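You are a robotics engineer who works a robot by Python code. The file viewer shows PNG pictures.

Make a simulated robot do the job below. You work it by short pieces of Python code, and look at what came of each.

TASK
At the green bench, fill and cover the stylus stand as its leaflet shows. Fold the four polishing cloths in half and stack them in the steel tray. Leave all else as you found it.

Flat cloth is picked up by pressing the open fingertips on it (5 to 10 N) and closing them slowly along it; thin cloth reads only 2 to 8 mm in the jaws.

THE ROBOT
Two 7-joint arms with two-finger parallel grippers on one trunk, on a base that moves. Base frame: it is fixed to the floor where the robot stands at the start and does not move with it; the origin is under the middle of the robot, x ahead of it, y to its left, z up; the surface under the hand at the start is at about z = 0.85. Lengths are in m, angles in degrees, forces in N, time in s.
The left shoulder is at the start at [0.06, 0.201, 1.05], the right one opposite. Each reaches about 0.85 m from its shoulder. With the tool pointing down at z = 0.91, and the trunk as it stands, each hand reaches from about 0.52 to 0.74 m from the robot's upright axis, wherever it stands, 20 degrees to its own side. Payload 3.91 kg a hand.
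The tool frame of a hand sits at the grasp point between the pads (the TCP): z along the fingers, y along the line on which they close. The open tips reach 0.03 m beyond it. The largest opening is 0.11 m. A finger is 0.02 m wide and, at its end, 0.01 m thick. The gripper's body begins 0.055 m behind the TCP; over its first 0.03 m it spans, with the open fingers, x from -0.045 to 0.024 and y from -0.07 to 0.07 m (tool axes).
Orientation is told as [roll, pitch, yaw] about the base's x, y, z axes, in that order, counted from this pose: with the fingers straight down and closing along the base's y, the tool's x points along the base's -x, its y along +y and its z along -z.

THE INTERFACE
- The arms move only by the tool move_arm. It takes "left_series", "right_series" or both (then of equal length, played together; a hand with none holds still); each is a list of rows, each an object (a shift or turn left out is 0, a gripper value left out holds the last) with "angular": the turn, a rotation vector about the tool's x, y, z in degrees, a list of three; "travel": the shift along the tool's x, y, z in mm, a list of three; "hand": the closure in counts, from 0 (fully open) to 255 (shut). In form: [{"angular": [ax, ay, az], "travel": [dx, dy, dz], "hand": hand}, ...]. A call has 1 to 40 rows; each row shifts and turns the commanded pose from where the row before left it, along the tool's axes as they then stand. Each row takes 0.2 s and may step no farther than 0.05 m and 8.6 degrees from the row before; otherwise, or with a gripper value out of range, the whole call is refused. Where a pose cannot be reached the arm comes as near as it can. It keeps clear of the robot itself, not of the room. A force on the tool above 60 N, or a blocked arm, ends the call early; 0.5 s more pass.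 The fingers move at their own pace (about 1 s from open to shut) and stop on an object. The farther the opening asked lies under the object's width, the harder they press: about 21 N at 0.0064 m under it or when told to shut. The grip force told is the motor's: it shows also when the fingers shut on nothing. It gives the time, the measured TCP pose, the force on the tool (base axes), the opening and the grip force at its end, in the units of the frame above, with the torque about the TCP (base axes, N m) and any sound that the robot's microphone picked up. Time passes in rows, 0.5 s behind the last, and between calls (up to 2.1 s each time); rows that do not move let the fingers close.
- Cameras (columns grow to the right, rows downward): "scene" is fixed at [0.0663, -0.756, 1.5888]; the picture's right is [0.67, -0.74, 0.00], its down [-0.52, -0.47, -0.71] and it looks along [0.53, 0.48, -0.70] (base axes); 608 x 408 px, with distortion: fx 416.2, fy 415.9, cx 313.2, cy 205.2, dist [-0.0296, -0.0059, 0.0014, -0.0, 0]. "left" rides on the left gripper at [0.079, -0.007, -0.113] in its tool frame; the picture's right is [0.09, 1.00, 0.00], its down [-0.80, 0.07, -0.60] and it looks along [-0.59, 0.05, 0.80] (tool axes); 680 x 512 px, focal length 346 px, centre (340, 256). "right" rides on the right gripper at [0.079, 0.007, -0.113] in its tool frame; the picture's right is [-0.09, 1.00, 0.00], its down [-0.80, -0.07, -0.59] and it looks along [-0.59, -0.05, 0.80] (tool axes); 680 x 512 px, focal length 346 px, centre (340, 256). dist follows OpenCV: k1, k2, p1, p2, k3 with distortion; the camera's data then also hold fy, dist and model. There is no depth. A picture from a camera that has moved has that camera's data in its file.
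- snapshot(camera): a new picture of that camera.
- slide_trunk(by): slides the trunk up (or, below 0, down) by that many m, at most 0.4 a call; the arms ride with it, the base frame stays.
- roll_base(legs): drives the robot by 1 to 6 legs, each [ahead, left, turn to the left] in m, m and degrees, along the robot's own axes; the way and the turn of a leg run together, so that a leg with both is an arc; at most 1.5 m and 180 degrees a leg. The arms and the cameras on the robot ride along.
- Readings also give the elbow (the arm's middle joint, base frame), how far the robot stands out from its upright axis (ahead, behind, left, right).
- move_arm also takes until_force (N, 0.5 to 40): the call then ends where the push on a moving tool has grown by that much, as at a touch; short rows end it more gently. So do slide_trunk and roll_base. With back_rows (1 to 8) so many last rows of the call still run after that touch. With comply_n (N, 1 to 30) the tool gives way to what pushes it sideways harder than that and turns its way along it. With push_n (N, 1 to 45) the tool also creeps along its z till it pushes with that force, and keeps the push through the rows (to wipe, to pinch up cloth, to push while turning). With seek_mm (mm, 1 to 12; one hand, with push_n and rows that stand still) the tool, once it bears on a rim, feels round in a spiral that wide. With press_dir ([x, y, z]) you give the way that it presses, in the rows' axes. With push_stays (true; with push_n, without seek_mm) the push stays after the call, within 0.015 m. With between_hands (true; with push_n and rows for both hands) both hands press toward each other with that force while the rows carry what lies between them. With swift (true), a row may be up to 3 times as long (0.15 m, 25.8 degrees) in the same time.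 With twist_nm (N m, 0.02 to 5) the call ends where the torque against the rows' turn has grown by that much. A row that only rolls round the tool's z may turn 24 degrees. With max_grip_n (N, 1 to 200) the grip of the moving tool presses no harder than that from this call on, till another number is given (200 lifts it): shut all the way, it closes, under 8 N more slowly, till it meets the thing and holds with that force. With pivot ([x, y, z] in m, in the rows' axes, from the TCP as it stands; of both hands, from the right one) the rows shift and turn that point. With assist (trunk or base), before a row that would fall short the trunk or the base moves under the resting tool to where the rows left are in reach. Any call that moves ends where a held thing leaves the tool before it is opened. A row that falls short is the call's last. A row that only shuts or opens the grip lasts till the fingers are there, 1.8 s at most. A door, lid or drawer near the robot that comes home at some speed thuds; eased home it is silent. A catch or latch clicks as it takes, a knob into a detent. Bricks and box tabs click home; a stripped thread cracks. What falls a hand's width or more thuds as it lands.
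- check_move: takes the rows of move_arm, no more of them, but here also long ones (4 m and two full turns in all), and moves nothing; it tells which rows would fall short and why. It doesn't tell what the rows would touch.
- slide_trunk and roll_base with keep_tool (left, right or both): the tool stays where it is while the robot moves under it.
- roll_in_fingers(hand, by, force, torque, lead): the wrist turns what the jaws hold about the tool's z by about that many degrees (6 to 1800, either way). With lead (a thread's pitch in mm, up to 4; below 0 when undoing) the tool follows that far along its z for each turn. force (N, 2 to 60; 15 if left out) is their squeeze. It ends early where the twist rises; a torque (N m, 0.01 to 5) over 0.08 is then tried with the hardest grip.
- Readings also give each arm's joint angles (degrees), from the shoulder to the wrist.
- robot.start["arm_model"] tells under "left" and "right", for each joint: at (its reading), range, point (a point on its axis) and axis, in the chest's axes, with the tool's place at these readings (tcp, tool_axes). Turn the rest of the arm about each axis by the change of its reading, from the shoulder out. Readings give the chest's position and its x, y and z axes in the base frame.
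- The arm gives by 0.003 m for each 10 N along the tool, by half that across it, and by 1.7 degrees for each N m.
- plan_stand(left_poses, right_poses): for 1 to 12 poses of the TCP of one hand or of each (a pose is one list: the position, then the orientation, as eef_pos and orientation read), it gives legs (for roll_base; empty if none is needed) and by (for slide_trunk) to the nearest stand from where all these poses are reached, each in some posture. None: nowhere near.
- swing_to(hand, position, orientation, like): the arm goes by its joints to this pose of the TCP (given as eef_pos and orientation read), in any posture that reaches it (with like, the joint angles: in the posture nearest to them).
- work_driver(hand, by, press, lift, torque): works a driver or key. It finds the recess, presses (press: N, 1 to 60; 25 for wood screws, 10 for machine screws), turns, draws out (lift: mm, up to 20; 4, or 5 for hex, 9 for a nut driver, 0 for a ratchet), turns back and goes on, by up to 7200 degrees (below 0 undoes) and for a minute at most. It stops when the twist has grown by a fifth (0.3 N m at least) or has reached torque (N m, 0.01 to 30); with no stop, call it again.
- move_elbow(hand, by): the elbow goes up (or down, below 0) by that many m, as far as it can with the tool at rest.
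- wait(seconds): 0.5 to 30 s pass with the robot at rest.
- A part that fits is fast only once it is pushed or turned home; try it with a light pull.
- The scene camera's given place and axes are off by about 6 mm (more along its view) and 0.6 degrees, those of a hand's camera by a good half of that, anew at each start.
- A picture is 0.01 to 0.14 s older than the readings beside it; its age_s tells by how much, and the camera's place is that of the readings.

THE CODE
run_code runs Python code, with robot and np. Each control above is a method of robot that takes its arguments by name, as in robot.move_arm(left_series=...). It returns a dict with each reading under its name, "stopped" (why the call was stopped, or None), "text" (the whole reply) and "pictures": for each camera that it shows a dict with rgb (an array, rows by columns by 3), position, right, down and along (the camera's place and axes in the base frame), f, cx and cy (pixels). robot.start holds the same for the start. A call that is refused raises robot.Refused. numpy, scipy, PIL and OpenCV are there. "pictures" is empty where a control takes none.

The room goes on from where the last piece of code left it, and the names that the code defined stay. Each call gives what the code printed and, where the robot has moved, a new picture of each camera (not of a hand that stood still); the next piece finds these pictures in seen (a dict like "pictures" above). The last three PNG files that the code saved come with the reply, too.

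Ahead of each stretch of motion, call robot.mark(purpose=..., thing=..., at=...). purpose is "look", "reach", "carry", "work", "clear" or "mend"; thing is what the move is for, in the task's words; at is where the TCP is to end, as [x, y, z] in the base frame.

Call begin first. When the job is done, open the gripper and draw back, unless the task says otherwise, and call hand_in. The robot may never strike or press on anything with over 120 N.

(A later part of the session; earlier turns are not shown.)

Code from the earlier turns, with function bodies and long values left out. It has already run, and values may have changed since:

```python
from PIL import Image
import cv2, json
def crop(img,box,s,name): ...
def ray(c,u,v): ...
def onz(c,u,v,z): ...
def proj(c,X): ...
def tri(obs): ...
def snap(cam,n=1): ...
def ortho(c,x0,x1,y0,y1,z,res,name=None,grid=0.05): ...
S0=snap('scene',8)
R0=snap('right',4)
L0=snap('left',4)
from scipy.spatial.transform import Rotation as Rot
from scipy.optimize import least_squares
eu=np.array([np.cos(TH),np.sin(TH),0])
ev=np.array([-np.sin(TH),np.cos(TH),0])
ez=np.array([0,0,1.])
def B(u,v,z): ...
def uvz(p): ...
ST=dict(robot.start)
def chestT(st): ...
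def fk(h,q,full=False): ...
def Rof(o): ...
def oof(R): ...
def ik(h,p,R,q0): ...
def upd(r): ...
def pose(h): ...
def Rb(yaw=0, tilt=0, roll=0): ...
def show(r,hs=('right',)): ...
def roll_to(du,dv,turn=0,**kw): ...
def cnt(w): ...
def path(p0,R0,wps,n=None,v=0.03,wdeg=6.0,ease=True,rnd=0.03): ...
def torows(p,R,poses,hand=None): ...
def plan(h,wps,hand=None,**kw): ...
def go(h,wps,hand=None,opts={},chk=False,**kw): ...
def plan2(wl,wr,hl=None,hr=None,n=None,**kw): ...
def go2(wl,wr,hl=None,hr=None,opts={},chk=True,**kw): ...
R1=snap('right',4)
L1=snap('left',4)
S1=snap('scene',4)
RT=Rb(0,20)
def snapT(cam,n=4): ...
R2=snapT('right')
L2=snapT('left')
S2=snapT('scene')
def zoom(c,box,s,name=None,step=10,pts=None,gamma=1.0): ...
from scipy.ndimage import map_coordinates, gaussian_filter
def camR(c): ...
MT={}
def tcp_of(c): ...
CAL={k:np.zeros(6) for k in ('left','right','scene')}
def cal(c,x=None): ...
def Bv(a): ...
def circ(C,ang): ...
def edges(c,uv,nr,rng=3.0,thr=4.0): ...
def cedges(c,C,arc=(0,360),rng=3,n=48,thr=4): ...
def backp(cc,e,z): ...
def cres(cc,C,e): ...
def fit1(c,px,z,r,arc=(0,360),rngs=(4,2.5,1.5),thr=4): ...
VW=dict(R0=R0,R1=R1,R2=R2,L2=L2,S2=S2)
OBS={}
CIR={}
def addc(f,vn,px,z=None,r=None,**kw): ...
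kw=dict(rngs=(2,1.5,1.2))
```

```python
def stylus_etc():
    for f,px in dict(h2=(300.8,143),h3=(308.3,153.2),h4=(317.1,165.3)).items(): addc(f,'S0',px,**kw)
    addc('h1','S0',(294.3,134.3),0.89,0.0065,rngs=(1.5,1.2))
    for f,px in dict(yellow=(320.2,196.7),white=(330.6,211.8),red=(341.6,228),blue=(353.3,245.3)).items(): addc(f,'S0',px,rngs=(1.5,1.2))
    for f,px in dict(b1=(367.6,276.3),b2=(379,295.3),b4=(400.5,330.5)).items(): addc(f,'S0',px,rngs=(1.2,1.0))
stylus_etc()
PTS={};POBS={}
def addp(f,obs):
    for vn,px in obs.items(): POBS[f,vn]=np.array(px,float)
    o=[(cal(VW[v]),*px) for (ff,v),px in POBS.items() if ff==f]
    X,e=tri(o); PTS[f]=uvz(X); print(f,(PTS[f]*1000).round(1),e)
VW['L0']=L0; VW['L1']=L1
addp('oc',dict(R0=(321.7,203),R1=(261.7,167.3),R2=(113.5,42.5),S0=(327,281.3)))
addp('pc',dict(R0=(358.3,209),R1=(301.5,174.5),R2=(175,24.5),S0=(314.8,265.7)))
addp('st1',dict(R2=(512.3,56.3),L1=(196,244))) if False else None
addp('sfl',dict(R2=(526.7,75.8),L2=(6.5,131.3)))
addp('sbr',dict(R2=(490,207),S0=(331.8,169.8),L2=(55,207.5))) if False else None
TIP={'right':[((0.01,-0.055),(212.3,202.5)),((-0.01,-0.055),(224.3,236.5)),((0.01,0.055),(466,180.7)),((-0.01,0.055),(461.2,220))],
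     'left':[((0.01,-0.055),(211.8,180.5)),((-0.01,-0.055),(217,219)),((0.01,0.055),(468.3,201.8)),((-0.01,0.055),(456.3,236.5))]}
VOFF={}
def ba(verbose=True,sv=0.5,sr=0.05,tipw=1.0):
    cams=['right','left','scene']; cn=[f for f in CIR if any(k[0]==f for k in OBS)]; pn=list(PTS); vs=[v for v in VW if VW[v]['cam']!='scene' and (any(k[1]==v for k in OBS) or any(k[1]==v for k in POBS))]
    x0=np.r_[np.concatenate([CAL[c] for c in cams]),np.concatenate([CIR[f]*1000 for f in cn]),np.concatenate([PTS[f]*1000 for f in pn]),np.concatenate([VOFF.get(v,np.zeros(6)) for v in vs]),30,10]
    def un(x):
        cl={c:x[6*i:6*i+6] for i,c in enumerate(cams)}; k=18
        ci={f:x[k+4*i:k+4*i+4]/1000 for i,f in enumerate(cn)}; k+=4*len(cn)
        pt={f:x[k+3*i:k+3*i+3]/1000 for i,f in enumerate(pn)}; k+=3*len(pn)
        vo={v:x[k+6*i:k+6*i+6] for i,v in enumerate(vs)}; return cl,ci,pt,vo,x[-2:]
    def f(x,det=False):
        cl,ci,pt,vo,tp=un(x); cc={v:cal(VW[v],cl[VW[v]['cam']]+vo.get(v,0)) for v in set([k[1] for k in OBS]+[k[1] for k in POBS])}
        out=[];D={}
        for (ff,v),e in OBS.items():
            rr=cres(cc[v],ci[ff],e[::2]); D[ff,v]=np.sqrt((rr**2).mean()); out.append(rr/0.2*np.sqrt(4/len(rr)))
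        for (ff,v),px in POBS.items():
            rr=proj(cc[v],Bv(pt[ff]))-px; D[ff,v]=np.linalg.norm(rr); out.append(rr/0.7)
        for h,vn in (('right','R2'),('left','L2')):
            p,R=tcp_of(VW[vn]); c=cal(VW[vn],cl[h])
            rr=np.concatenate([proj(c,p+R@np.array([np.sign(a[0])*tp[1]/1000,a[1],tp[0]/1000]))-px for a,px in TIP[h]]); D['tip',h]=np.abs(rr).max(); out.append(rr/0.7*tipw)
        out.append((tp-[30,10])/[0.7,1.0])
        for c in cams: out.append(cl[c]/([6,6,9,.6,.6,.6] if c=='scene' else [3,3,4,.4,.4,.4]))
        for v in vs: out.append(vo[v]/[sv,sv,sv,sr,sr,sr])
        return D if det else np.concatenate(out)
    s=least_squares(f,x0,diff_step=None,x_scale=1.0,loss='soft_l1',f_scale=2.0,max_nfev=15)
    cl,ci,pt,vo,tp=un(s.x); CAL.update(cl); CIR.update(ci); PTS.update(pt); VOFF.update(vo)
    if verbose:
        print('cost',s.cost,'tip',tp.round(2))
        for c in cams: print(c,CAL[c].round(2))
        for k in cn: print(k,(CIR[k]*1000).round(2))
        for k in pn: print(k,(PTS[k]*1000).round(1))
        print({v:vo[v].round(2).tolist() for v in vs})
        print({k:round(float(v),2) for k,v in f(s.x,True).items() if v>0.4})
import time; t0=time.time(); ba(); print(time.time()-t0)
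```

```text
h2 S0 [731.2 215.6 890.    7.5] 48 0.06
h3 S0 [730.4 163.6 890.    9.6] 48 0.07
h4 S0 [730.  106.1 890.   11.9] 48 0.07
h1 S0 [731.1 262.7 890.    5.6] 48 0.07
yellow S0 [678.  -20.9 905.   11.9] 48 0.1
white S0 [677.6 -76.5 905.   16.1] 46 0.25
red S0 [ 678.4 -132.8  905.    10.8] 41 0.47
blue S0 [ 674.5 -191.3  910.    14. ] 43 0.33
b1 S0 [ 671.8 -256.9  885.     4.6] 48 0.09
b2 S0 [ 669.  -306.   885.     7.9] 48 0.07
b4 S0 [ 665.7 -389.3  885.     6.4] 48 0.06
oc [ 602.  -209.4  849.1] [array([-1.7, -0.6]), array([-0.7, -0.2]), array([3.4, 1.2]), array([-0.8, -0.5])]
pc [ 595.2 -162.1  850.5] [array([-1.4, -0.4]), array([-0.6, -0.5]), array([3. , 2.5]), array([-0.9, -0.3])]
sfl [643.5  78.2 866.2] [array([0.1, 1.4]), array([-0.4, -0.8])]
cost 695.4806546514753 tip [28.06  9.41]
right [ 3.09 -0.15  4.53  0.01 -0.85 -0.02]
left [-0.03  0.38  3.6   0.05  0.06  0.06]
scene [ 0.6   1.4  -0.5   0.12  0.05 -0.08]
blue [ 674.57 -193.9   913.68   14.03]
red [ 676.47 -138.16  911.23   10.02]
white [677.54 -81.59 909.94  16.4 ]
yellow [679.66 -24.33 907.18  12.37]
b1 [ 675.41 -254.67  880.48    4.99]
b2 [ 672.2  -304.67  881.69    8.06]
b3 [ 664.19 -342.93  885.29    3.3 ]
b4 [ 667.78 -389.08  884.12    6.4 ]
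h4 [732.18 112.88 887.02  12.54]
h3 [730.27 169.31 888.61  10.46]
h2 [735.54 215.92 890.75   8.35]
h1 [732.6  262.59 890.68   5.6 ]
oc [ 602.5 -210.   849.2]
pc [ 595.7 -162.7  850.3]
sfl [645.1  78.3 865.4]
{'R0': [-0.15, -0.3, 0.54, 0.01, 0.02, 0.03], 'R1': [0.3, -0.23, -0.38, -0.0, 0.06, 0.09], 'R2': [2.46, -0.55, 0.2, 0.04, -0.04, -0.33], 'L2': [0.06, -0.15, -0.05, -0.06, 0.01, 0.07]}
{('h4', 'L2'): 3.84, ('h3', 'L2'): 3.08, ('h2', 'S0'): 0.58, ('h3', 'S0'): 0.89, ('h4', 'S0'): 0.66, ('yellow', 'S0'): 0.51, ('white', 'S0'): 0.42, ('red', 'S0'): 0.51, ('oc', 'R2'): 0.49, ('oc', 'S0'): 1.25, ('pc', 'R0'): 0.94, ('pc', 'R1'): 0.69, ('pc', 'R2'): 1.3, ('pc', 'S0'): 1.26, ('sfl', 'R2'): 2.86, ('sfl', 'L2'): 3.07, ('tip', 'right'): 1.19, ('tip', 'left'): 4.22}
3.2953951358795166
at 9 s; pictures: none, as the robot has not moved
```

```python
_ls=least_squares
class _S: pass
def gn(f,x0,it=12,**k):
    x=x0.copy()
    for i in range(it):
        r=f(x); J=np.stack([(f(x+1e-3*np.eye(len(x))[j])-r)/1e-3 for j in range(len(x))],1)
        w=np.ones_like(r) if i<3 else (1+(r/2)**2)**-0.25
        A=J*w[:,None]; dx=np.linalg.solve(A.T@A+1e-4*np.eye(len(x)),-A.T@(r*w)); x=x+dx
        if np.abs(dx).max()<0.01 and i>=3: break
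    s=_S(); s.x=x; s.cost=0.5*(f(x)**2).sum(); return s
_ba=ba
def ba(**k):
    global least_squares
    least_squares=gn
    try: _ba(**k)
    finally: least_squares=_ls
ba()
zoom(L2,(440,180,530,260),10,'a.png')
```

```text
cost 1199.699344269029 tip [29.69  9.29]
right [ 0.83 -1.49  5.82 -0.2  -0.18  0.31]
left [ 0.69 -2.64  8.54 -0.41 -0.33 -0.27]
scene [-0.67  8.62 -4.92  0.67 -0.03 -0.33]
blue [ 673.56 -191.69  914.15   13.87]
red [ 674.11 -136.47  913.85    9.85]
white [674.01 -80.99 914.5   16.07]
yellow [674.26 -25.58 914.56  12.01]
b1 [ 675.6  -251.95  879.31    4.95]
b2 [ 672.93 -301.9   879.23    8.01]
b3 [ 661.95 -337.75  886.88    3.24]
b4 [ 669.3  -386.68  879.72    6.41]
h4 [730.15 111.32 892.24  12.4 ]
h3 [730.12 169.1  892.64  10.42]
h2 [731.28 218.53 897.1    8.19]
h1 [729.09 264.53 897.29   5.65]
oc [ 603.7 -207.4  848. ]
pc [ 596.8 -160.5  849.5]
sfl [648.   78.4 864.1]
{'R0': [-0.25, -0.17, 0.01, 0.01, -0.01, 0.01], 'R1': [-0.02, 0.03, -0.2, -0.01, -0.0, 0.01], 'R2': [0.63, -0.04, 0.12, 0.0, 0.01, 0.01], 'L2': [-0.18, 0.02, 0.01, -0.01, -0.01, -0.03]}
{('h4', 'L2'): 3.55, ('h3', 'L2'): 3.05, ('h2', 'S0'): 0.46, ('red', 'S0'): 0.58, ('oc', 'R0'): 0.5, ('oc', 'R1'): 0.54, ('oc', 'R2'): 0.41, ('oc', 'S0'): 0.66, ('sfl', 'R2'): 0.98, ('sfl', 'L2'): 3.33, ('tip', 'right'): 1.24, ('tip', 'left'): 0.94}
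at 9 s; pictures: a.png
```

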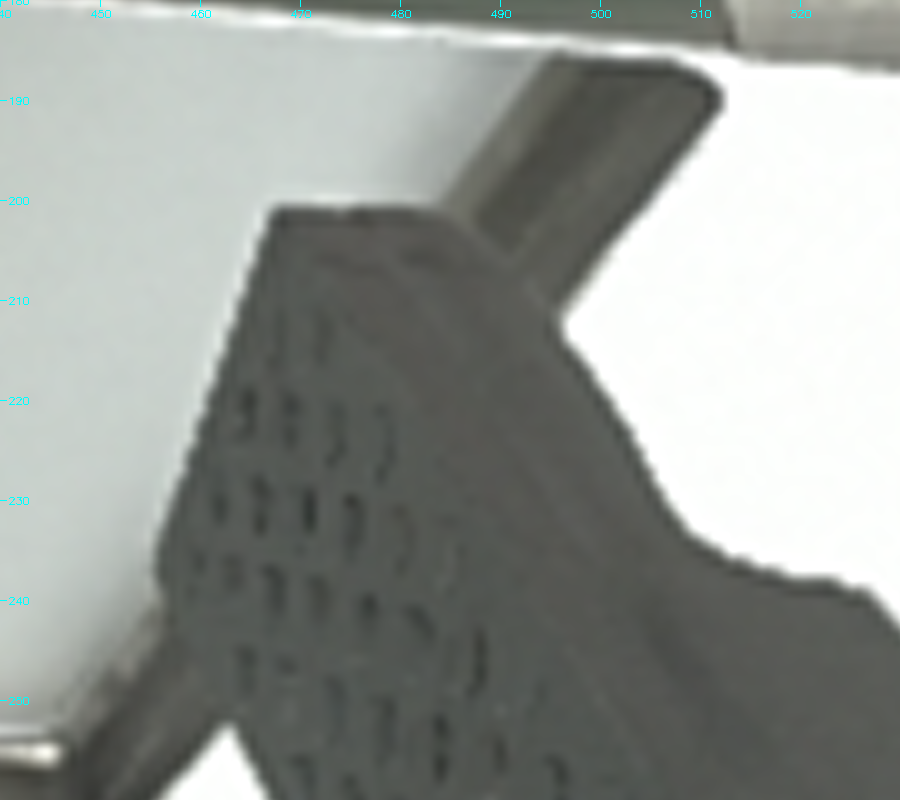

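```python
for f in('h4','h3','h2'):
    q=backp(cal(L2),OBS[f,'L2'],CIR[f][2]); print(f,q.mean(0).round(4),CIR[f].round(4))
    q=backp(L2,OBS[f,'L2'],0.895); print('  raw',q.mean(0).round(4))
for f in('h4','h3'):
    q=backp(R2,OBS[f,'R2'],0.895); print(f,' rawR',q.mean(0).round(4))
print(uvz(L2['position']),uvz(R2['position']))
keep={k:OBS.pop(k) for k in list(OBS) if k[1]=='L2'}; POBS.pop(('sfl','L2')); POBS.pop(('sfl','R2')); PTS.pop('sfl')
for f in('h1','h2'): keep[f,'S0']=OBS.pop((f,'S0'))
ba()
```

```text
h4 [0.7395 0.1018 0.8922] [0.7302 0.1113 0.8922 0.0124]
  raw [0.7294 0.1059 0.895 ]
h3 [0.7384 0.1618 0.8926] [0.7301 0.1691 0.8926 0.0104]
  raw [0.7293 0.1647 0.895 ]
h2 [0.7313 0.219  0.8971] [0.7313 0.2185 0.8971 0.0082]
  raw [0.7291 0.2175 0.895 ]
h4  rawR [0.7249 0.1112 0.895 ]
h3  rawR [0.7247 0.1693 0.895 ]
[0.3197774  0.46360102 1.1801    ] [ 0.49573812 -0.05279677  1.1089    ]
cost 65.78134724756376 tip [29.7   9.27]
right [ 1.01 -1.7   5.89 -0.28 -0.22  0.08]
left [-0.37 -1.48  8.73  0.03 -0.01  0.06]
scene [ 0.19 -0.43 -3.29  0.16 -0.16 -0.46]
blue [ 672.34 -191.44  916.53   13.78]
red [ 672.64 -136.61  916.2     9.78]
white [672.19 -81.62 916.92  15.92]
yellow [672.04 -26.87 917.13  11.87]
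b1 [ 674.6  -251.44  882.07    4.92]
b2 [ 672.1  -301.08  882.09    7.96]
b3 [ 659.96 -335.7   891.73    3.2 ]
b4 [ 668.99 -385.42  882.49    6.38]
h4 [726.58 107.82 895.14  12.11]
h3 [726.14 164.39 895.63  10.14]
oc [ 603.2 -207.5  850.7]
pc [ 596.3 -160.9  852.1]
{'R0': [-0.0, 0.01, 0.08, -0.01, 0.01, -0.0], 'R1': [0.01, -0.12, -0.05, 0.01, -0.0, -0.01], 'R2': [0.03, 0.1, 0.01, -0.01, -0.01, 0.01]}
{('red', 'S0'): 0.57, ('oc', 'R0'): 0.53, ('oc', 'R1'): 0.57, ('oc', 'R2'): 0.51, ('oc', 'S0'): 0.62, ('tip', 'right'): 0.87}
at 9 s; pictures: none, as the robot has not moved
```

```python
ZT=RT[:,2]
def gpose(u,v,ztop,depth=0.0085,R=None):
    R=RT if R is None else R
    return B(u,v,ztop-depth)-0.021*R[:,2]
g=gpose(*CIR['white'][:3])
robot.mark(purpose='reach',thing='white stylus',at=list(g))
r=go('right',[(g+0.035*ez,RT)],hand=cnt(0.048),v=0.02)
R3=VW['R3']=snapT('right')
zoom(R3,(200,100,480,300),5,'a.png')
```

```text
t 10.3 stopped: None
right uvz [ 0.6662 -0.0817  0.9637] ori [0.3, -19.9, -23.1] F [ 0.   0.2 -0.1] T [-0.03 -0.   -0.02] w 0.0477 g 0.1 q [15.2, 25.4, -2.6, 92.5, -29.7, 38.7, 21.9]
  | right joints allow a turn about the tool's z of: [210.0, -210.0]
  | stops so far: 1
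at 10 s; pictures: scene, right, a.png
```

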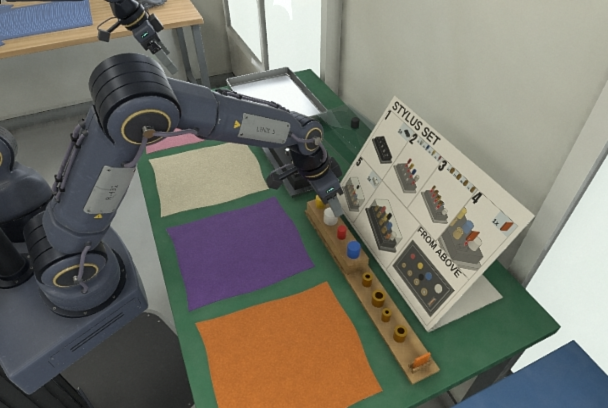

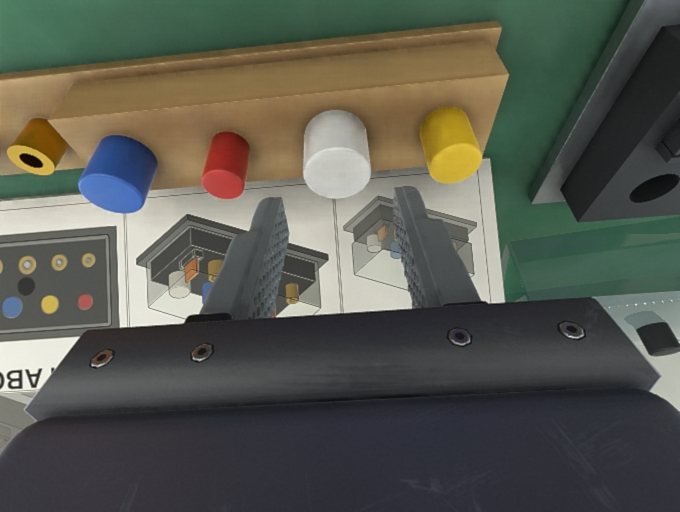

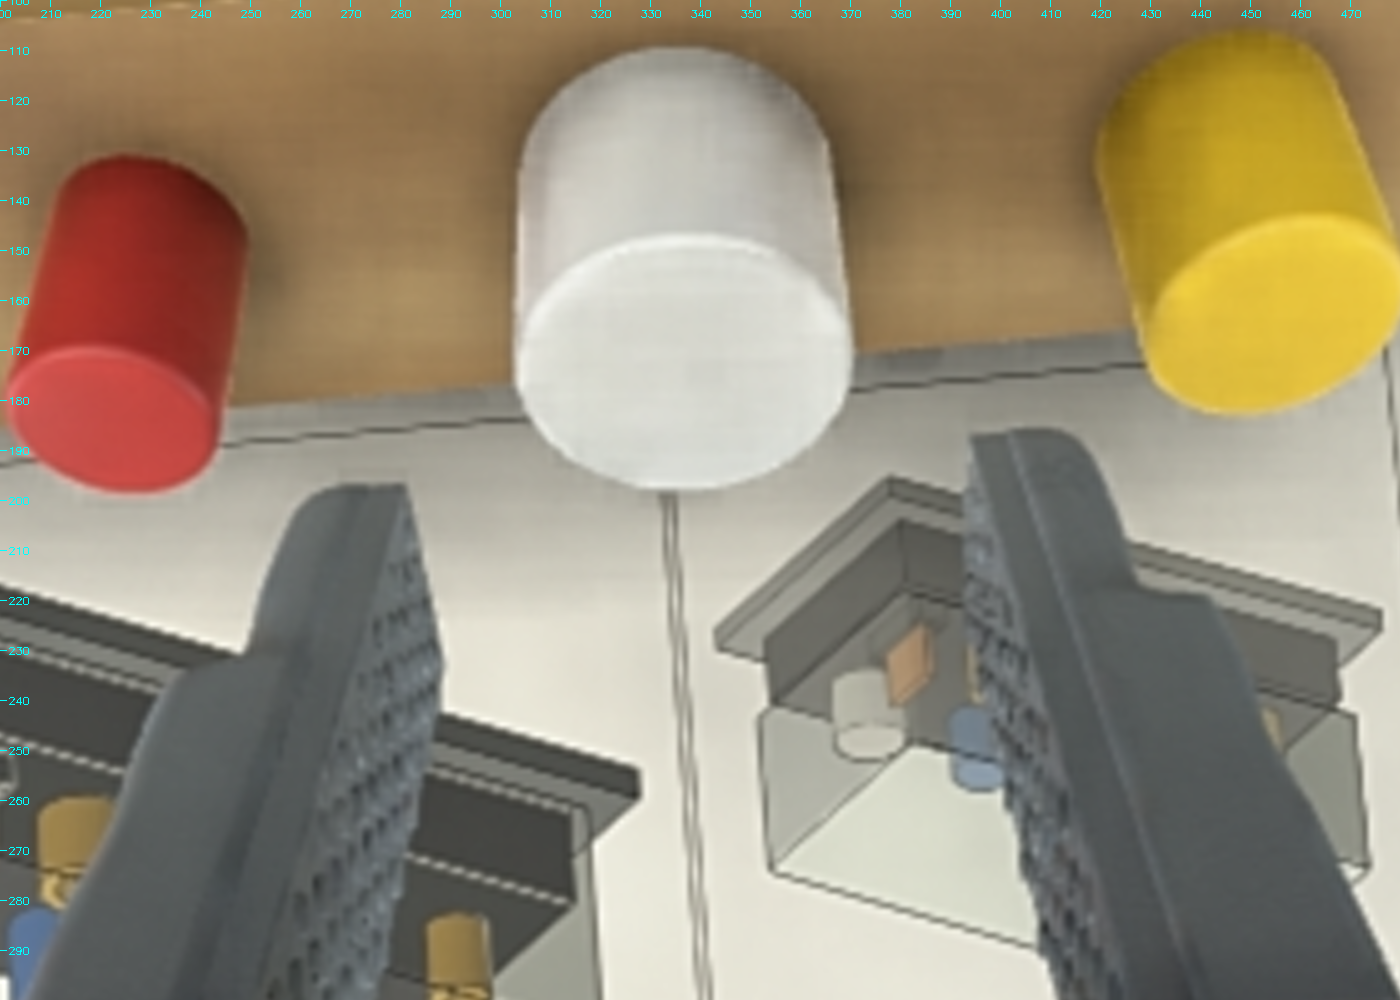

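```python
TIP['right']+=[((0.01,-0.02385),(281,196.7)),((-0.01,-0.02385),(288.7,233.5)),((0.01,0.02385),(394.3,187))]
TP=np.array([30,10,1.3])
def ba(verbose=True,sv=0.5,sr=0.05):
    global TP
    cams=['right','left','scene']; cn=[f for f in CIR if any(k[0]==f for k in OBS)]; pn=list(PTS); vs=[v for v in VW if VW[v]['cam']!='scene' and (any(k[1]==v for k in OBS) or any(k[1]==v for k in POBS))]
    x0=np.r_[np.concatenate([CAL[c] for c in cams]),np.concatenate([CIR[f]*1000 for f in cn]),np.concatenate([PTS[f]*1000 for f in pn]),np.concatenate([VOFF.get(v,np.zeros(6)) for v in vs]),TP]
    def un(x):
        cl={c:x[6*i:6*i+6] for i,c in enumerate(cams)}; k=18
        ci={f:x[k+4*i:k+4*i+4]/1000 for i,f in enumerate(cn)}; k+=4*len(cn)
        pt={f:x[k+3*i:k+3*i+3]/1000 for i,f in enumerate(pn)}; k+=3*len(pn)
        vo={v:x[k+6*i:k+6*i+6] for i,v in enumerate(vs)}; return cl,ci,pt,vo,x[-3:]
    tc={h:tcp_of(VW[vn]) for h,vn in (('right','R2'),('left','L2'))}
    def f(x,det=False):
        cl,ci,pt,vo,tp=un(x); cc={v:cal(VW[v],cl[VW[v]['cam']]+vo.get(v,0)) for v in set([k[1] for k in OBS]+[k[1] for k in POBS])}
        out=[];D={}
        for (ff,v),e in OBS.items():
            rr=cres(cc[v],ci[ff],e[::2]); D[ff,v]=np.sqrt((rr**2).mean()); out.append(rr/0.2*np.sqrt(4/len(rr)))
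        for (ff,v),px in POBS.items():
            rr=proj(cc[v],Bv(pt[ff]))-px; D[ff,v]=np.linalg.norm(rr); out.append(rr/0.7)
        for h,vn in (('right','R2'),('left','L2')):
            p,R=tc[h]; c=cal(VW[vn],cl[h])
            rr=np.concatenate([proj(c,p+R@np.array([np.sign(a[0])*tp[1]/1000,a[1]+np.sign(a[1])*tp[2]/1000,tp[0]/1000]))-px for a,px in TIP[h]]); D['tip',h]=np.abs(rr).max(); out.append(rr/0.5)
        out.append((tp-[30,10,0])/[1.0,1.0,2.0])
        for c in cams: out.append(cl[c]/([6,6,9,.6,.6,.6] if c=='scene' else [3,3,4,.4,.4,.4]))
        for v in vs: out.append(vo[v]/[sv,sv,sv,sr,sr,sr])
        return D if det else np.concatenate(out)
    s=gn(f,x0,it=8)
    cl,ci,pt,vo,TP=un(s.x); CAL.update(cl); CIR.update(ci); PTS.update(pt); VOFF.update(vo)
    if verbose:
        print('cost',round(s.cost,1),'tip',TP.round(2))
        for c in cams: print(c,CAL[c].round(2))
        for k in cn: print(k,(CIR[k]*1000).round(2))
        for k in pn: print(k,(PTS[k]*1000).round(1))
        print({v:vo[v].round(2).tolist() for v in vs})
        print({k:round(float(v),2) for k,v in f(s.x,True).items() if v>0.4})
for f in('blue','red','white','yellow'): addc(f,'R3',None)
addc('b1','R3',None,**kw); addc('h4','R3',(654.5,188),**kw)
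ba()
OBS.update(keep); ba()
```

```text
blue R3 [ 672.2 -190.9  916.5   13.8] 43 0.42
red R3 [ 672.4 -136.1  916.2    9.7] 43 0.32
white R3 [671.7 -81.3 916.9  15.8] 44 0.27
yellow R3 [671.5 -27.  917.1  11.7] 43 0.34
b1 R3 [ 674.3 -250.7  882.1    5.1] 48 0.12
h4 R3 [725.8 106.4 895.1  12.1] 41 0.15
cost 90.6 tip [29.86  9.52  1.16]
right [ 0.33 -0.95  2.91 -0.08 -0.03  0.18]
left [-0.42 -1.3   5.65 -0.02  0.01  0.07]
scene [-1.29  1.71 -6.85  0.31 -0.17 -0.43]
blue [ 670.62 -191.5   917.32   13.82]
red [ 671.02 -136.5   916.99    9.76]
white [670.53 -81.28 917.65  15.97]
yellow [670.58 -26.25 917.72  11.89]
b1 [ 672.88 -251.57  882.41    5.04]
b2 [ 670.44 -301.38  882.34    7.97]
b3 [ 656.88 -335.15  894.1     3.19]
b4 [ 667.29 -385.96  882.66    6.39]
h4 [725.99 110.   895.23  12.3 ]
h3 [725.62 167.35 895.69  10.25]
oc [ 601.1 -207.5  851.3]
pc [ 594.1 -160.7  852.8]
{'R0': [-0.07, -0.14, 0.13, 0.01, 0.01, -0.01], 'R1': [0.09, -0.19, -0.02, 0.01, 0.0, -0.02], 'R2': [0.16, 0.22, 0.07, -0.02, -0.03, 0.0], 'R3': [-0.07, 0.12, -0.05, -0.01, 0.02, 0.04]}
{('red', 'S0'): 0.58, ('oc', 'R0'): 0.55, ('oc', 'R1'): 0.56, ('oc', 'R2'): 0.48, ('oc', 'S0'): 0.65, ('tip', 'right'): 1.07, ('tip', 'left'): 0.49}
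cost 94.8 tip [29.85  9.52  1.15]
right [ 0.34 -0.96  2.91 -0.09 -0.03  0.18]
left [ 0.22 -1.    5.64  0.08 -0.2   0.07]
scene [-1.68  1.29 -6.92  0.29 -0.15 -0.44]
blue [ 670.65 -191.49  917.39   13.82]
red [ 671.04 -136.5   917.05    9.76]
white [670.55 -81.29 917.71  15.97]
yellow [670.61 -26.27 917.78  11.89]
b1 [ 672.91 -251.57  882.47    5.04]
b2 [ 670.47 -301.37  882.42    7.97]
b3 [ 654.99 -333.77  897.02    3.16]
b4 [ 667.32 -385.94  882.72    6.39]
h4 [725.96 109.89 895.34  12.28]
h3 [726.15 167.8  895.26  10.23]
h2 [726.   219.96 895.43   8.09]
h1 [726.95 269.95 893.61   5.66]
oc [ 601.1 -207.5  851.3]
pc [ 594.1 -160.8  852.9]
{'R0': [-0.07, -0.13, 0.13, 0.01, 0.01, -0.01], 'R1': [0.09, -0.18, -0.02, 0.01, 0.0, -0.02], 'R2': [0.17, 0.24, 0.1, -0.02, -0.03, 0.0], 'L2': [-0.0, -0.07, -0.05, 0.0, -0.01, 0.01], 'R3': [-0.07, 0.16, -0.05, -0.01, 0.02, 0.04]}
{('red', 'S0'): 0.58, ('oc', 'R0'): 0.55, ('oc', 'R1'): 0.56, ('oc', 'R2'): 0.48, ('oc', 'S0'): 0.65, ('tip', 'right'): 1.05, ('tip', 'left'): 0.55}
at 10 s; pictures: none, as the robot has not moved
```

```python
def sync(h):
    c=robot.snapshot(camera=h)['pictures'][h]; c['cam']=h; p,R=tcp_of(c); ST[h+'_eef_pos']=p.tolist(); ST[h+'_orientation']=oof(R).tolist(); return p,R
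print(uvz(tcp_of(R3)[0]),oof(tcp_of(R3)[1])); p,R=sync('right'); print(uvz(p),oof(R), 'asked',uvz(g+0.035*ez))
g=gpose(*CIR['white'][:3])
rows=plan('right',[(g,RT)],v=0.012)+[dict(hand=255)]
r=upd(robot.move_arm(right_series=rows)); show(r)
print(uvz(g)); G1=snapT('right'); print(uvz(tcp_of(G1)[0]),oof(tcp_of(G1)[1]))
zoom(G1,(200,100,480,300),5,'a.png')
```

```text
[ 0.6658859  -0.08159557  0.96350325] [  0.37484018 -19.82842904 -23.05951104]
[ 0.6658859  -0.08159557  0.96350325] [  0.37484018 -19.82842904 -23.05951104] asked [ 0.66501092 -0.08162368  0.96315559]
t 12.6 stopped: None
right uvz [ 0.663  -0.0817  0.9291] ori [0.0, -20.2, -23.3] F [0.3 0.3 0. ] T [ 0.01 -0.01  0.  ] w 0.0309 g 21.0 q [14.9, 28.3, -4.9, 95.2, -31.9, 32.7, 24.8]
  | right joints allow a turn about the tool's z of: [220.0, -220.0]
  | stops so far: 1
[ 0.66337048 -0.08128737  0.92894547]
[ 0.66281838 -0.08160927  0.9289768 ] [  0.08905717 -20.15771429 -23.30382139]
at 13 s; pictures: scene, right, a.png
```

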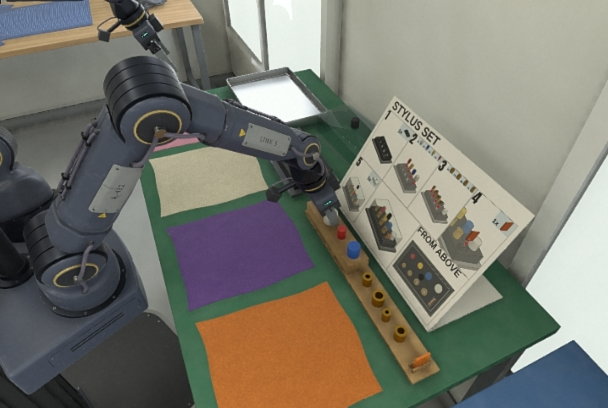

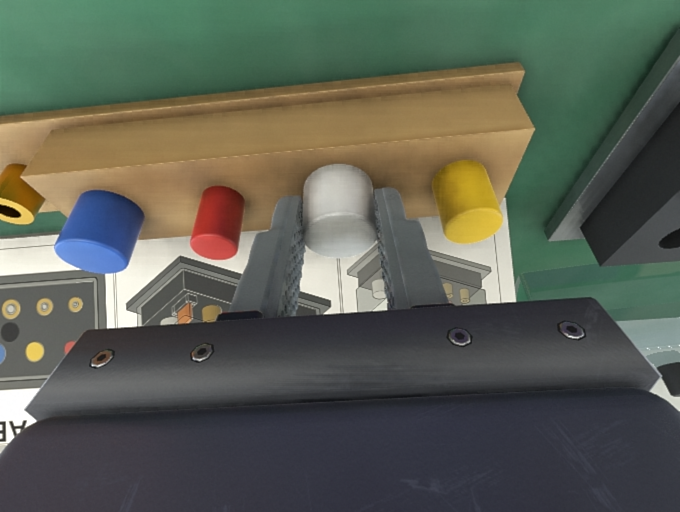

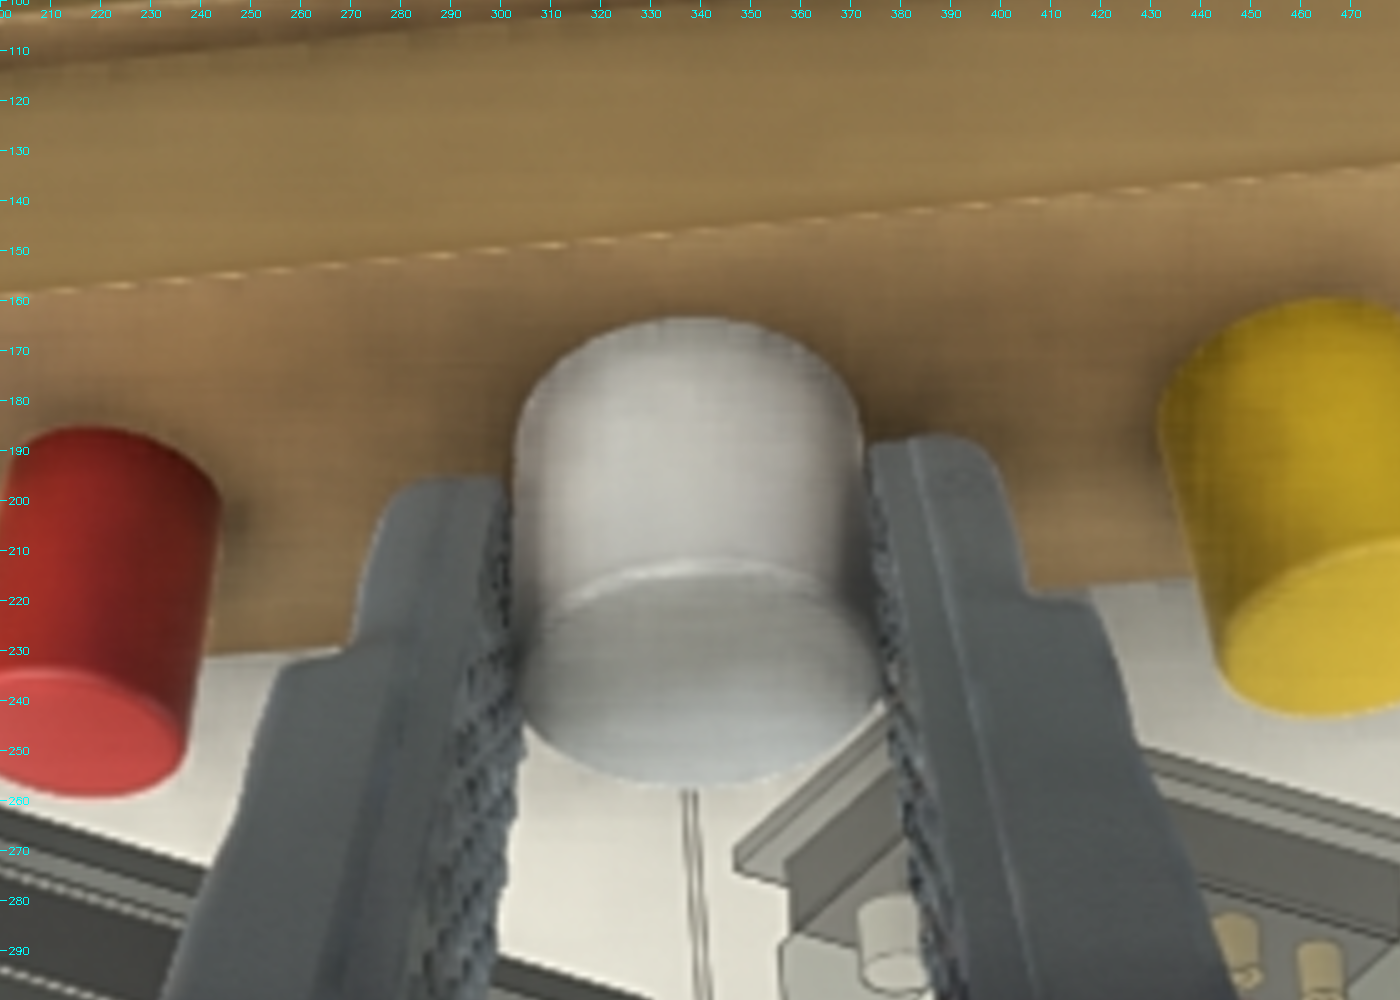

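```python
VW['G1']=G1
Cw=addc('white','G1',None,rngs=(2.5,1.5)); OBS.pop(('white','G1'))
for f in('blue','red','yellow'): addc(f,'G1',None)
pg,Rg=sync('right')
HOLD=dict(top=Rg.T@(Bv(CIR['white'][:3])-pg),ax=Rg.T@ez,R=Rg)
tgt=Bv([CIR['h4'][0],CIR['h4'][1],CIR['white'][2]+0.058])-Rg@HOLD['top']
robot.mark(purpose='carry',thing='white stylus',at=list(tgt-0.05*ez))
r=go('right',[(pg+0.078*ez,Rg),(tgt+0.02*ez,Rg),(tgt,Rg)],v=0.022,rnd=0.025)
H1=VW['H1']=snapT('right')
zoom(H1,(240,60,440,280),5,'a.png')
```

```text
white G1 [671.2 -80.8 917.7  15.6] 33 0.64
blue G1 [ 670.9 -191.7  917.4   13.9] 42 0.46
red G1 [ 671.4 -136.7  917.1    9.8] 44 0.32
yellow G1 [670.3 -26.3 917.8  11.7] 44 0.31
t 16.7 stopped: None
right uvz [0.7185 0.1099 0.9864] ori [0.0, -20.2, -23.3] F [-0.2 -0.2 -1.3] T [ 0.03 -0.02  0.01] w 0.0309 g 20.8 q [-4.2, 44.0, -1.3, 67.7, -34.0, 54.3, 40.1]
  | right joints allow a turn about the tool's z of: [180.0, -220.0]
  | stops so far: 1
at 17 s; pictures: scene, right, a.png
```

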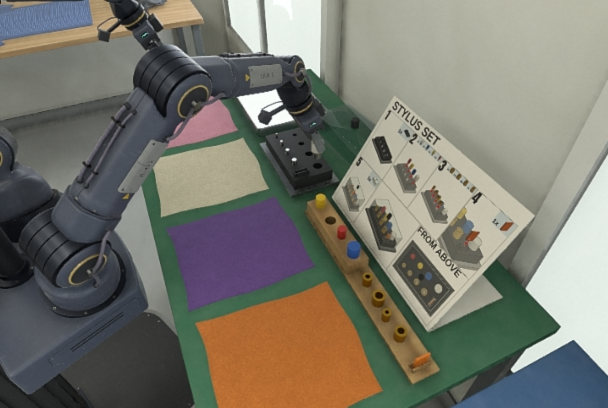

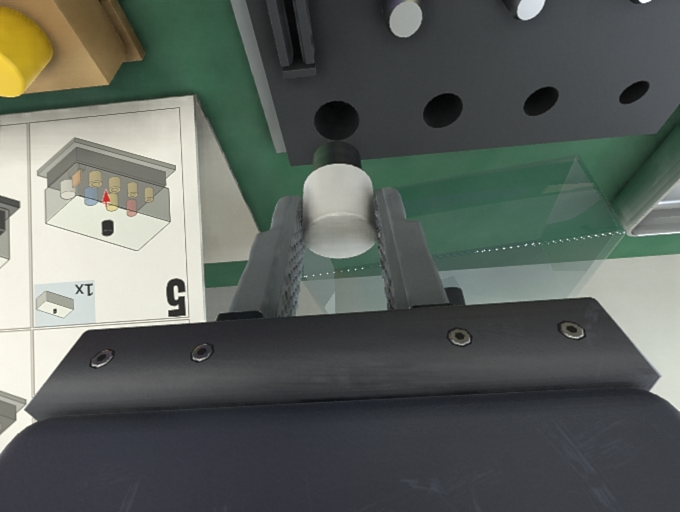

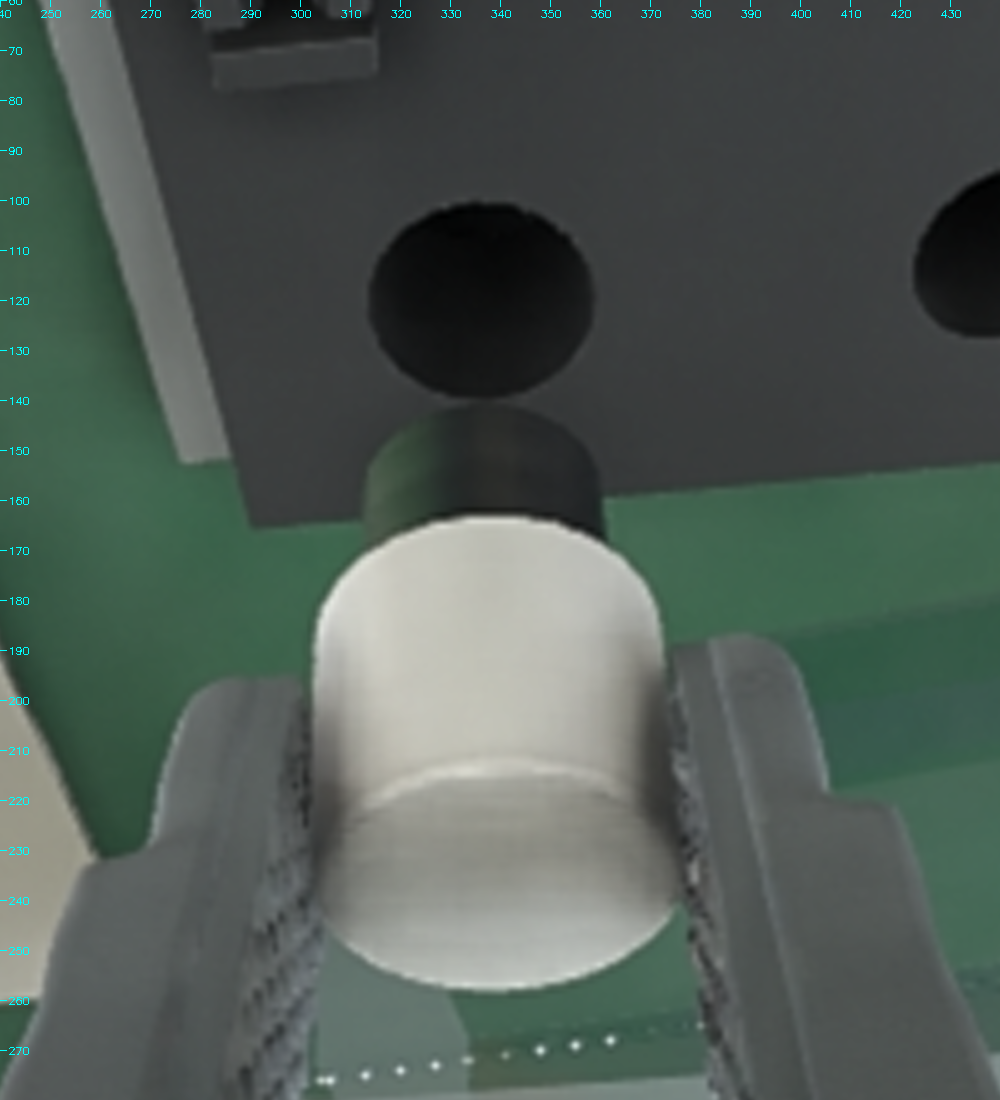

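```python
for f in('h4','h3','h2'): addc(f,'H1',None,thr=2)
addc('h1','H1',(634.5,92),0.8953,0.0062,thr=2)
OBS.pop(('b3','R1')); CIR['b3']=np.array([0.667,-0.3425,0.8825,0.0033]); CIR['b3']=addc('b3','R1',(130,195.3),**kw); OBS.pop(('b3','R1'))
addc('p4','H1',(405,19.5),0.915,0.007,thr=2,rngs=(3,2,1.5)); addc('p4','R2',(627,141),**kw); addc('p4','S0',(293.6,159),rngs=(1.5,1.2))
ba()
def held(c,names=('top',)):
    p,R=tcp_of(c); return uvz(p+R@HOLD['top'])
t=held(H1); print('top by grasp',t)
cc=cal(H1)
def fitz(c,uv0,z,r,arc,free=(1,2),rngs=(4,2,1.5),thr=2):
    C=np.array([uv0[0],uv0[1],z,r]); cc=cal(c); free=list(free)
    for rng in rngs:
        e=cedges(c,C,arc,rng,thr=thr)
        def f(x):
            D=C.copy(); D[free]=x/1000; return cres(cc,D,e)
        s=least_squares(f,C[free]*1000,loss='soft_l1',f_scale=0.3); C[free]=s.x/1000
    return C,e,cres(cc,C,e).std()
Ca,ea,sa=fitz(H1,t,t[2],0.016,(-70,70),free=(0,1)); print('top',(Ca*1000).round(2),sa)
Cb,eb,sb=fitz(H1,t,t[2]-0.026,0.016,(110,250),free=(1,2,3)); print('head bottom',(Cb*1000).round(2),sb)
Cc,ec,sc=fitz(H1,t,t[2]-0.047,0.012,(100,260),free=(1,2,3),rngs=(6,3,1.5)); print('tip',(Cc*1000).round(2),sc)
zoom(H1,(280,80,400,270),6,'a.png',pts=np.vstack([ea,eb,ec,OBS['h4','H1']]),gamma=0.6)
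```

```text
h4 H1 [726.4 110.6 895.3  12.4] 48 0.14
h3 H1 [726.6 168.3 895.3  10.4] 48 0.14
h2 H1 [726.5 219.9 895.4   8.4] 48 0.15
h1 H1 [726.7 267.7 895.3   6.5] 48 0.12
b3 R1 [ 665.1 -340.8  882.5    3.3] 48 0.08
p4 H1 [671.3 141.9 915.    6.2] 40 0.11
p4 R2 [668.6 138.1 915.    6.3] 43 0.29
p4 S0 [670.2 137.2 915.    6.3] 48 0.12
cost 129.1 tip [29.76  9.52  1.17]
right [ 0.24 -0.86  2.81 -0.08 -0.01  0.25]
left [-0.09 -1.14  5.51  0.01 -0.11  0.11]
scene [-1.62  2.1  -6.7   0.35 -0.15 -0.35]
blue [ 670.6  -191.48  917.34   13.85]
red [ 670.88 -136.43  917.27    9.76]
white [670.57 -81.26 917.77  15.97]
yellow [671.08 -26.03 917.37  11.88]
b1 [ 672.8  -251.5   882.42    5.04]
b2 [ 670.3  -301.3   882.32    7.97]
b4 [ 667.04 -385.85  882.59    6.39]
h4 [726.53 110.52 895.13  12.35]
h3 [726.67 168.42 895.22  10.4 ]
h2 [726.8  220.29 895.19   8.43]
h1 [726.3  267.42 896.02   6.47]
p4 [672.85 142.6  911.23   6.37]
oc [ 601.  -207.4  851.4]
pc [ 594.  -160.6  853. ]
{'R0': [-0.05, -0.14, 0.15, 0.01, 0.01, -0.02], 'R1': [0.08, -0.14, 0.02, 0.01, -0.0, -0.02], 'R2': [0.18, 0.31, -0.01, -0.02, -0.03, -0.01], 'L2': [0.01, -0.09, -0.07, 0.0, -0.0, 0.01], 'R3': [-0.04, 0.17, -0.01, -0.01, 0.01, 0.02], 'G1': [-0.03, -0.03, 0.16, 0.01, 0.02, 0.04], 'H1': [-0.05, -0.01, -0.12, -0.01, -0.01, -0.0]}
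{('red', 'S0'): 0.6, ('blue', 'G1'): 0.4, ('oc', 'R0'): 0.55, ('oc', 'R1'): 0.55, ('oc', 'R2'): 0.47, ('oc', 'S0'): 0.64, ('tip', 'right'): 1.19, ('tip', 'left'): 0.59}
top by grasp [0.72603658 0.11026012 0.97494676]
top [726.18 109.93 974.95  16.  ] 0.1431137301432973
head bottom [726.04 109.92 947.47  16.11] 0.11530725813147394
tip [726.04 109.93 927.03  11.79] 0.5214138064945517
at 17 s; pictures: a.png
```

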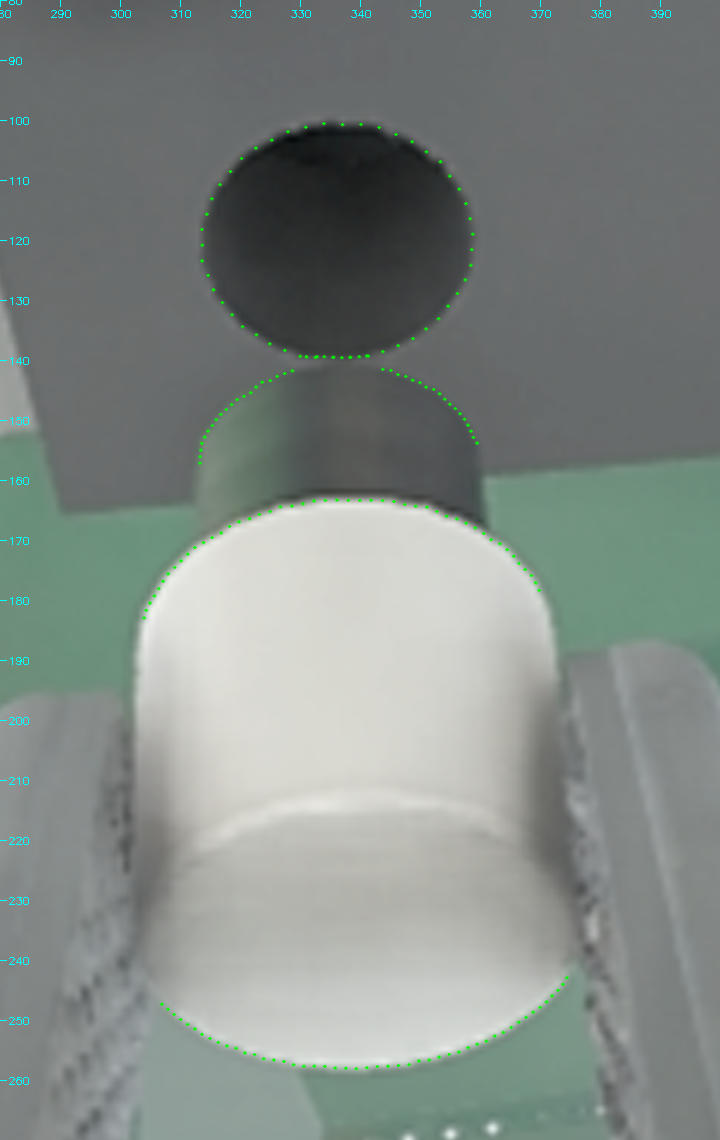

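```python
p,R=sync('right')
HOLD['top']=R.T@(Bv([0.7261,0.10993,0.97495])-p)
def tip_uvz(L):
    p,R=pose('right'); return uvz(p+R@(HOLD['top']-L*HOLD['ax']))
def shift(d,h='right',**k):
    p,R=pose(h); return go(h,[(p+Bv(d),R)],**k)
t=tip_uvz(0.048); d=np.r_[CIR['h4'][:2]-t[:2],-0.026]; print(d)
r=shift(d,v=0.012); sync('right'); print(tip_uvz(0.048)-CIR['h4'][:3])
H2=VW['H2']=snapT('right')
t=held(H2)
Cc,ec,sc=fitz(H2,t,t[2]-0.048,0.012,(100,260),free=(1,2,3),rngs=(2,1.5)); print('tip',(Cc*1000).round(2),sc)
for f in('h3','h2'): addc(f,'H2',None,thr=2)
zoom(H2,(280,100,400,220),8,'a.png',gamma=0.6)
```

```text
[ 0.00046058  0.00064039 -0.026     ]
t 17.9 stopped: None
right uvz [0.7188 0.1102 0.9603] ori [0.0, -20.1, -23.3] F [ 0.   0.  -1.5] T [ 0.    0.   -0.01] w 0.0309 g 21.1 q [-3.7, 45.8, -2.1, 69.3, -34.6, 50.8, 41.4]
  | right joints allow a turn about the tool's z of: [180.0, -220.0]
  | stops so far: 1
[-0.00029173 -0.0002256   0.00574543]
tip [726.3  110.33 901.61  12.33] 0.3494654528813644
h3 H2 [726.5 168.5 895.2  10.4] 48 0.12
h2 H2 [726.6 220.4 895.2   8.5] 48 0.14
at 18 s; pictures: scene, right, a.png
```

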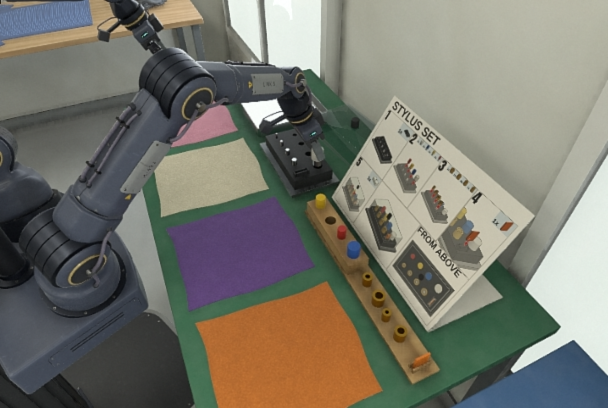

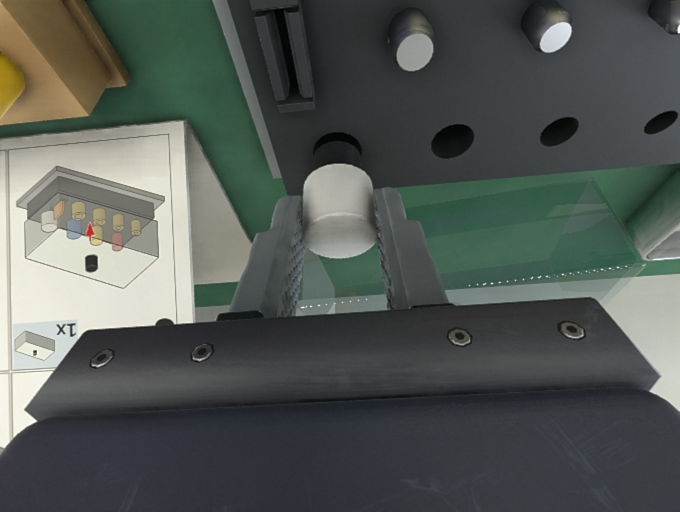

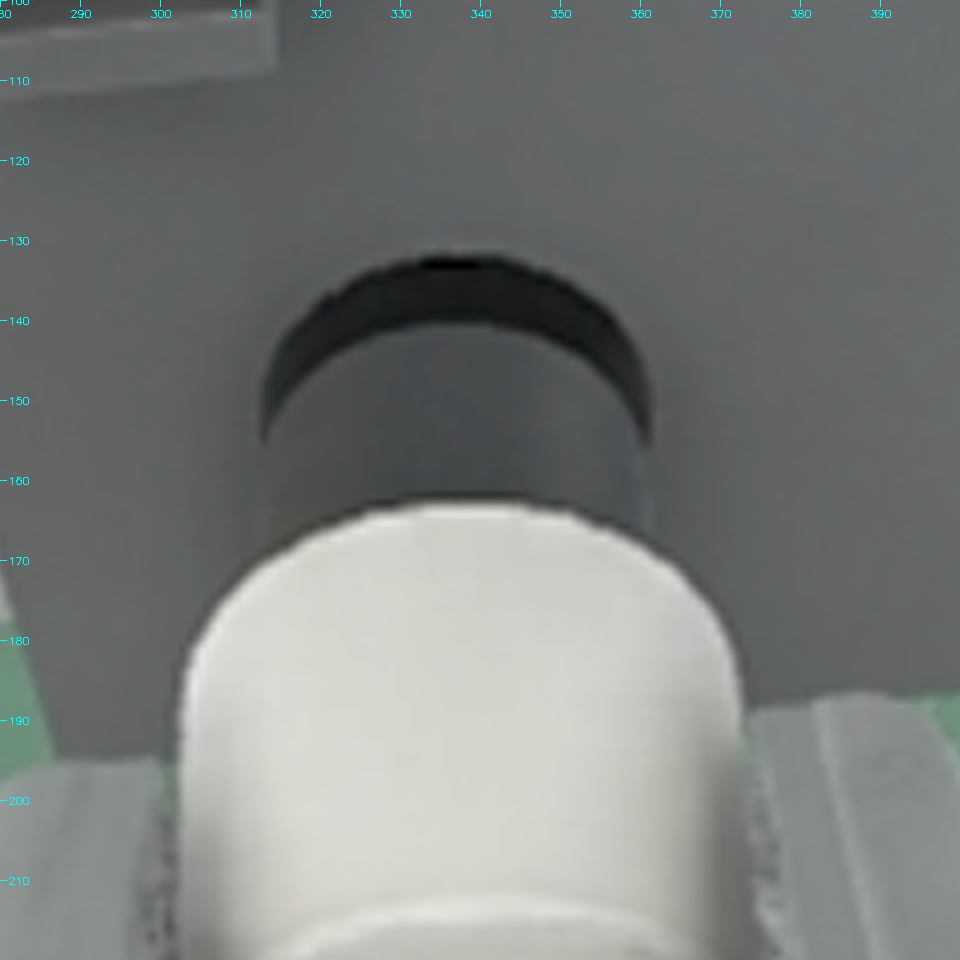

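```python
def down(dz,corr=(0,0),step=0.003,force=5,h='right',**opts):
    p,R=pose(h); n=int(np.ceil(dz/step)); c=B(corr[0],corr[1],0)
    poses=[(p+c-ez*dz*(i+1)/n,R) for i in range(n)]
    r=upd(robot.move_arm(**{h+'_series':torows(p,R,poses)},until_force=force,**opts)); show(r,(h,)); return r
r=down(0.030,(0.00025,0.0002),force=6)
print('head bottom above stand',tip_uvz(0.0275)-CIR['h4'][:3])
```

```text
t 20.2 stopped: None
right uvz [0.7198 0.1101 0.9331] ori [0.0, -20.3, -23.3] F [ 0.  -0.5  2.7] T [-0.04  0.01  0.  ] w 0.0309 g 21.4 q [-3.1, 48.1, -3.1, 70.5, -35.2, 47.2, 42.5]
  | right joints allow a turn about the tool's z of: [180.0, -230.0]
  | stops so far: 1
head bottom above stand [ 0.00116288 -0.00049251 -0.00077649]
at 20 s; pictures: scene, right
```

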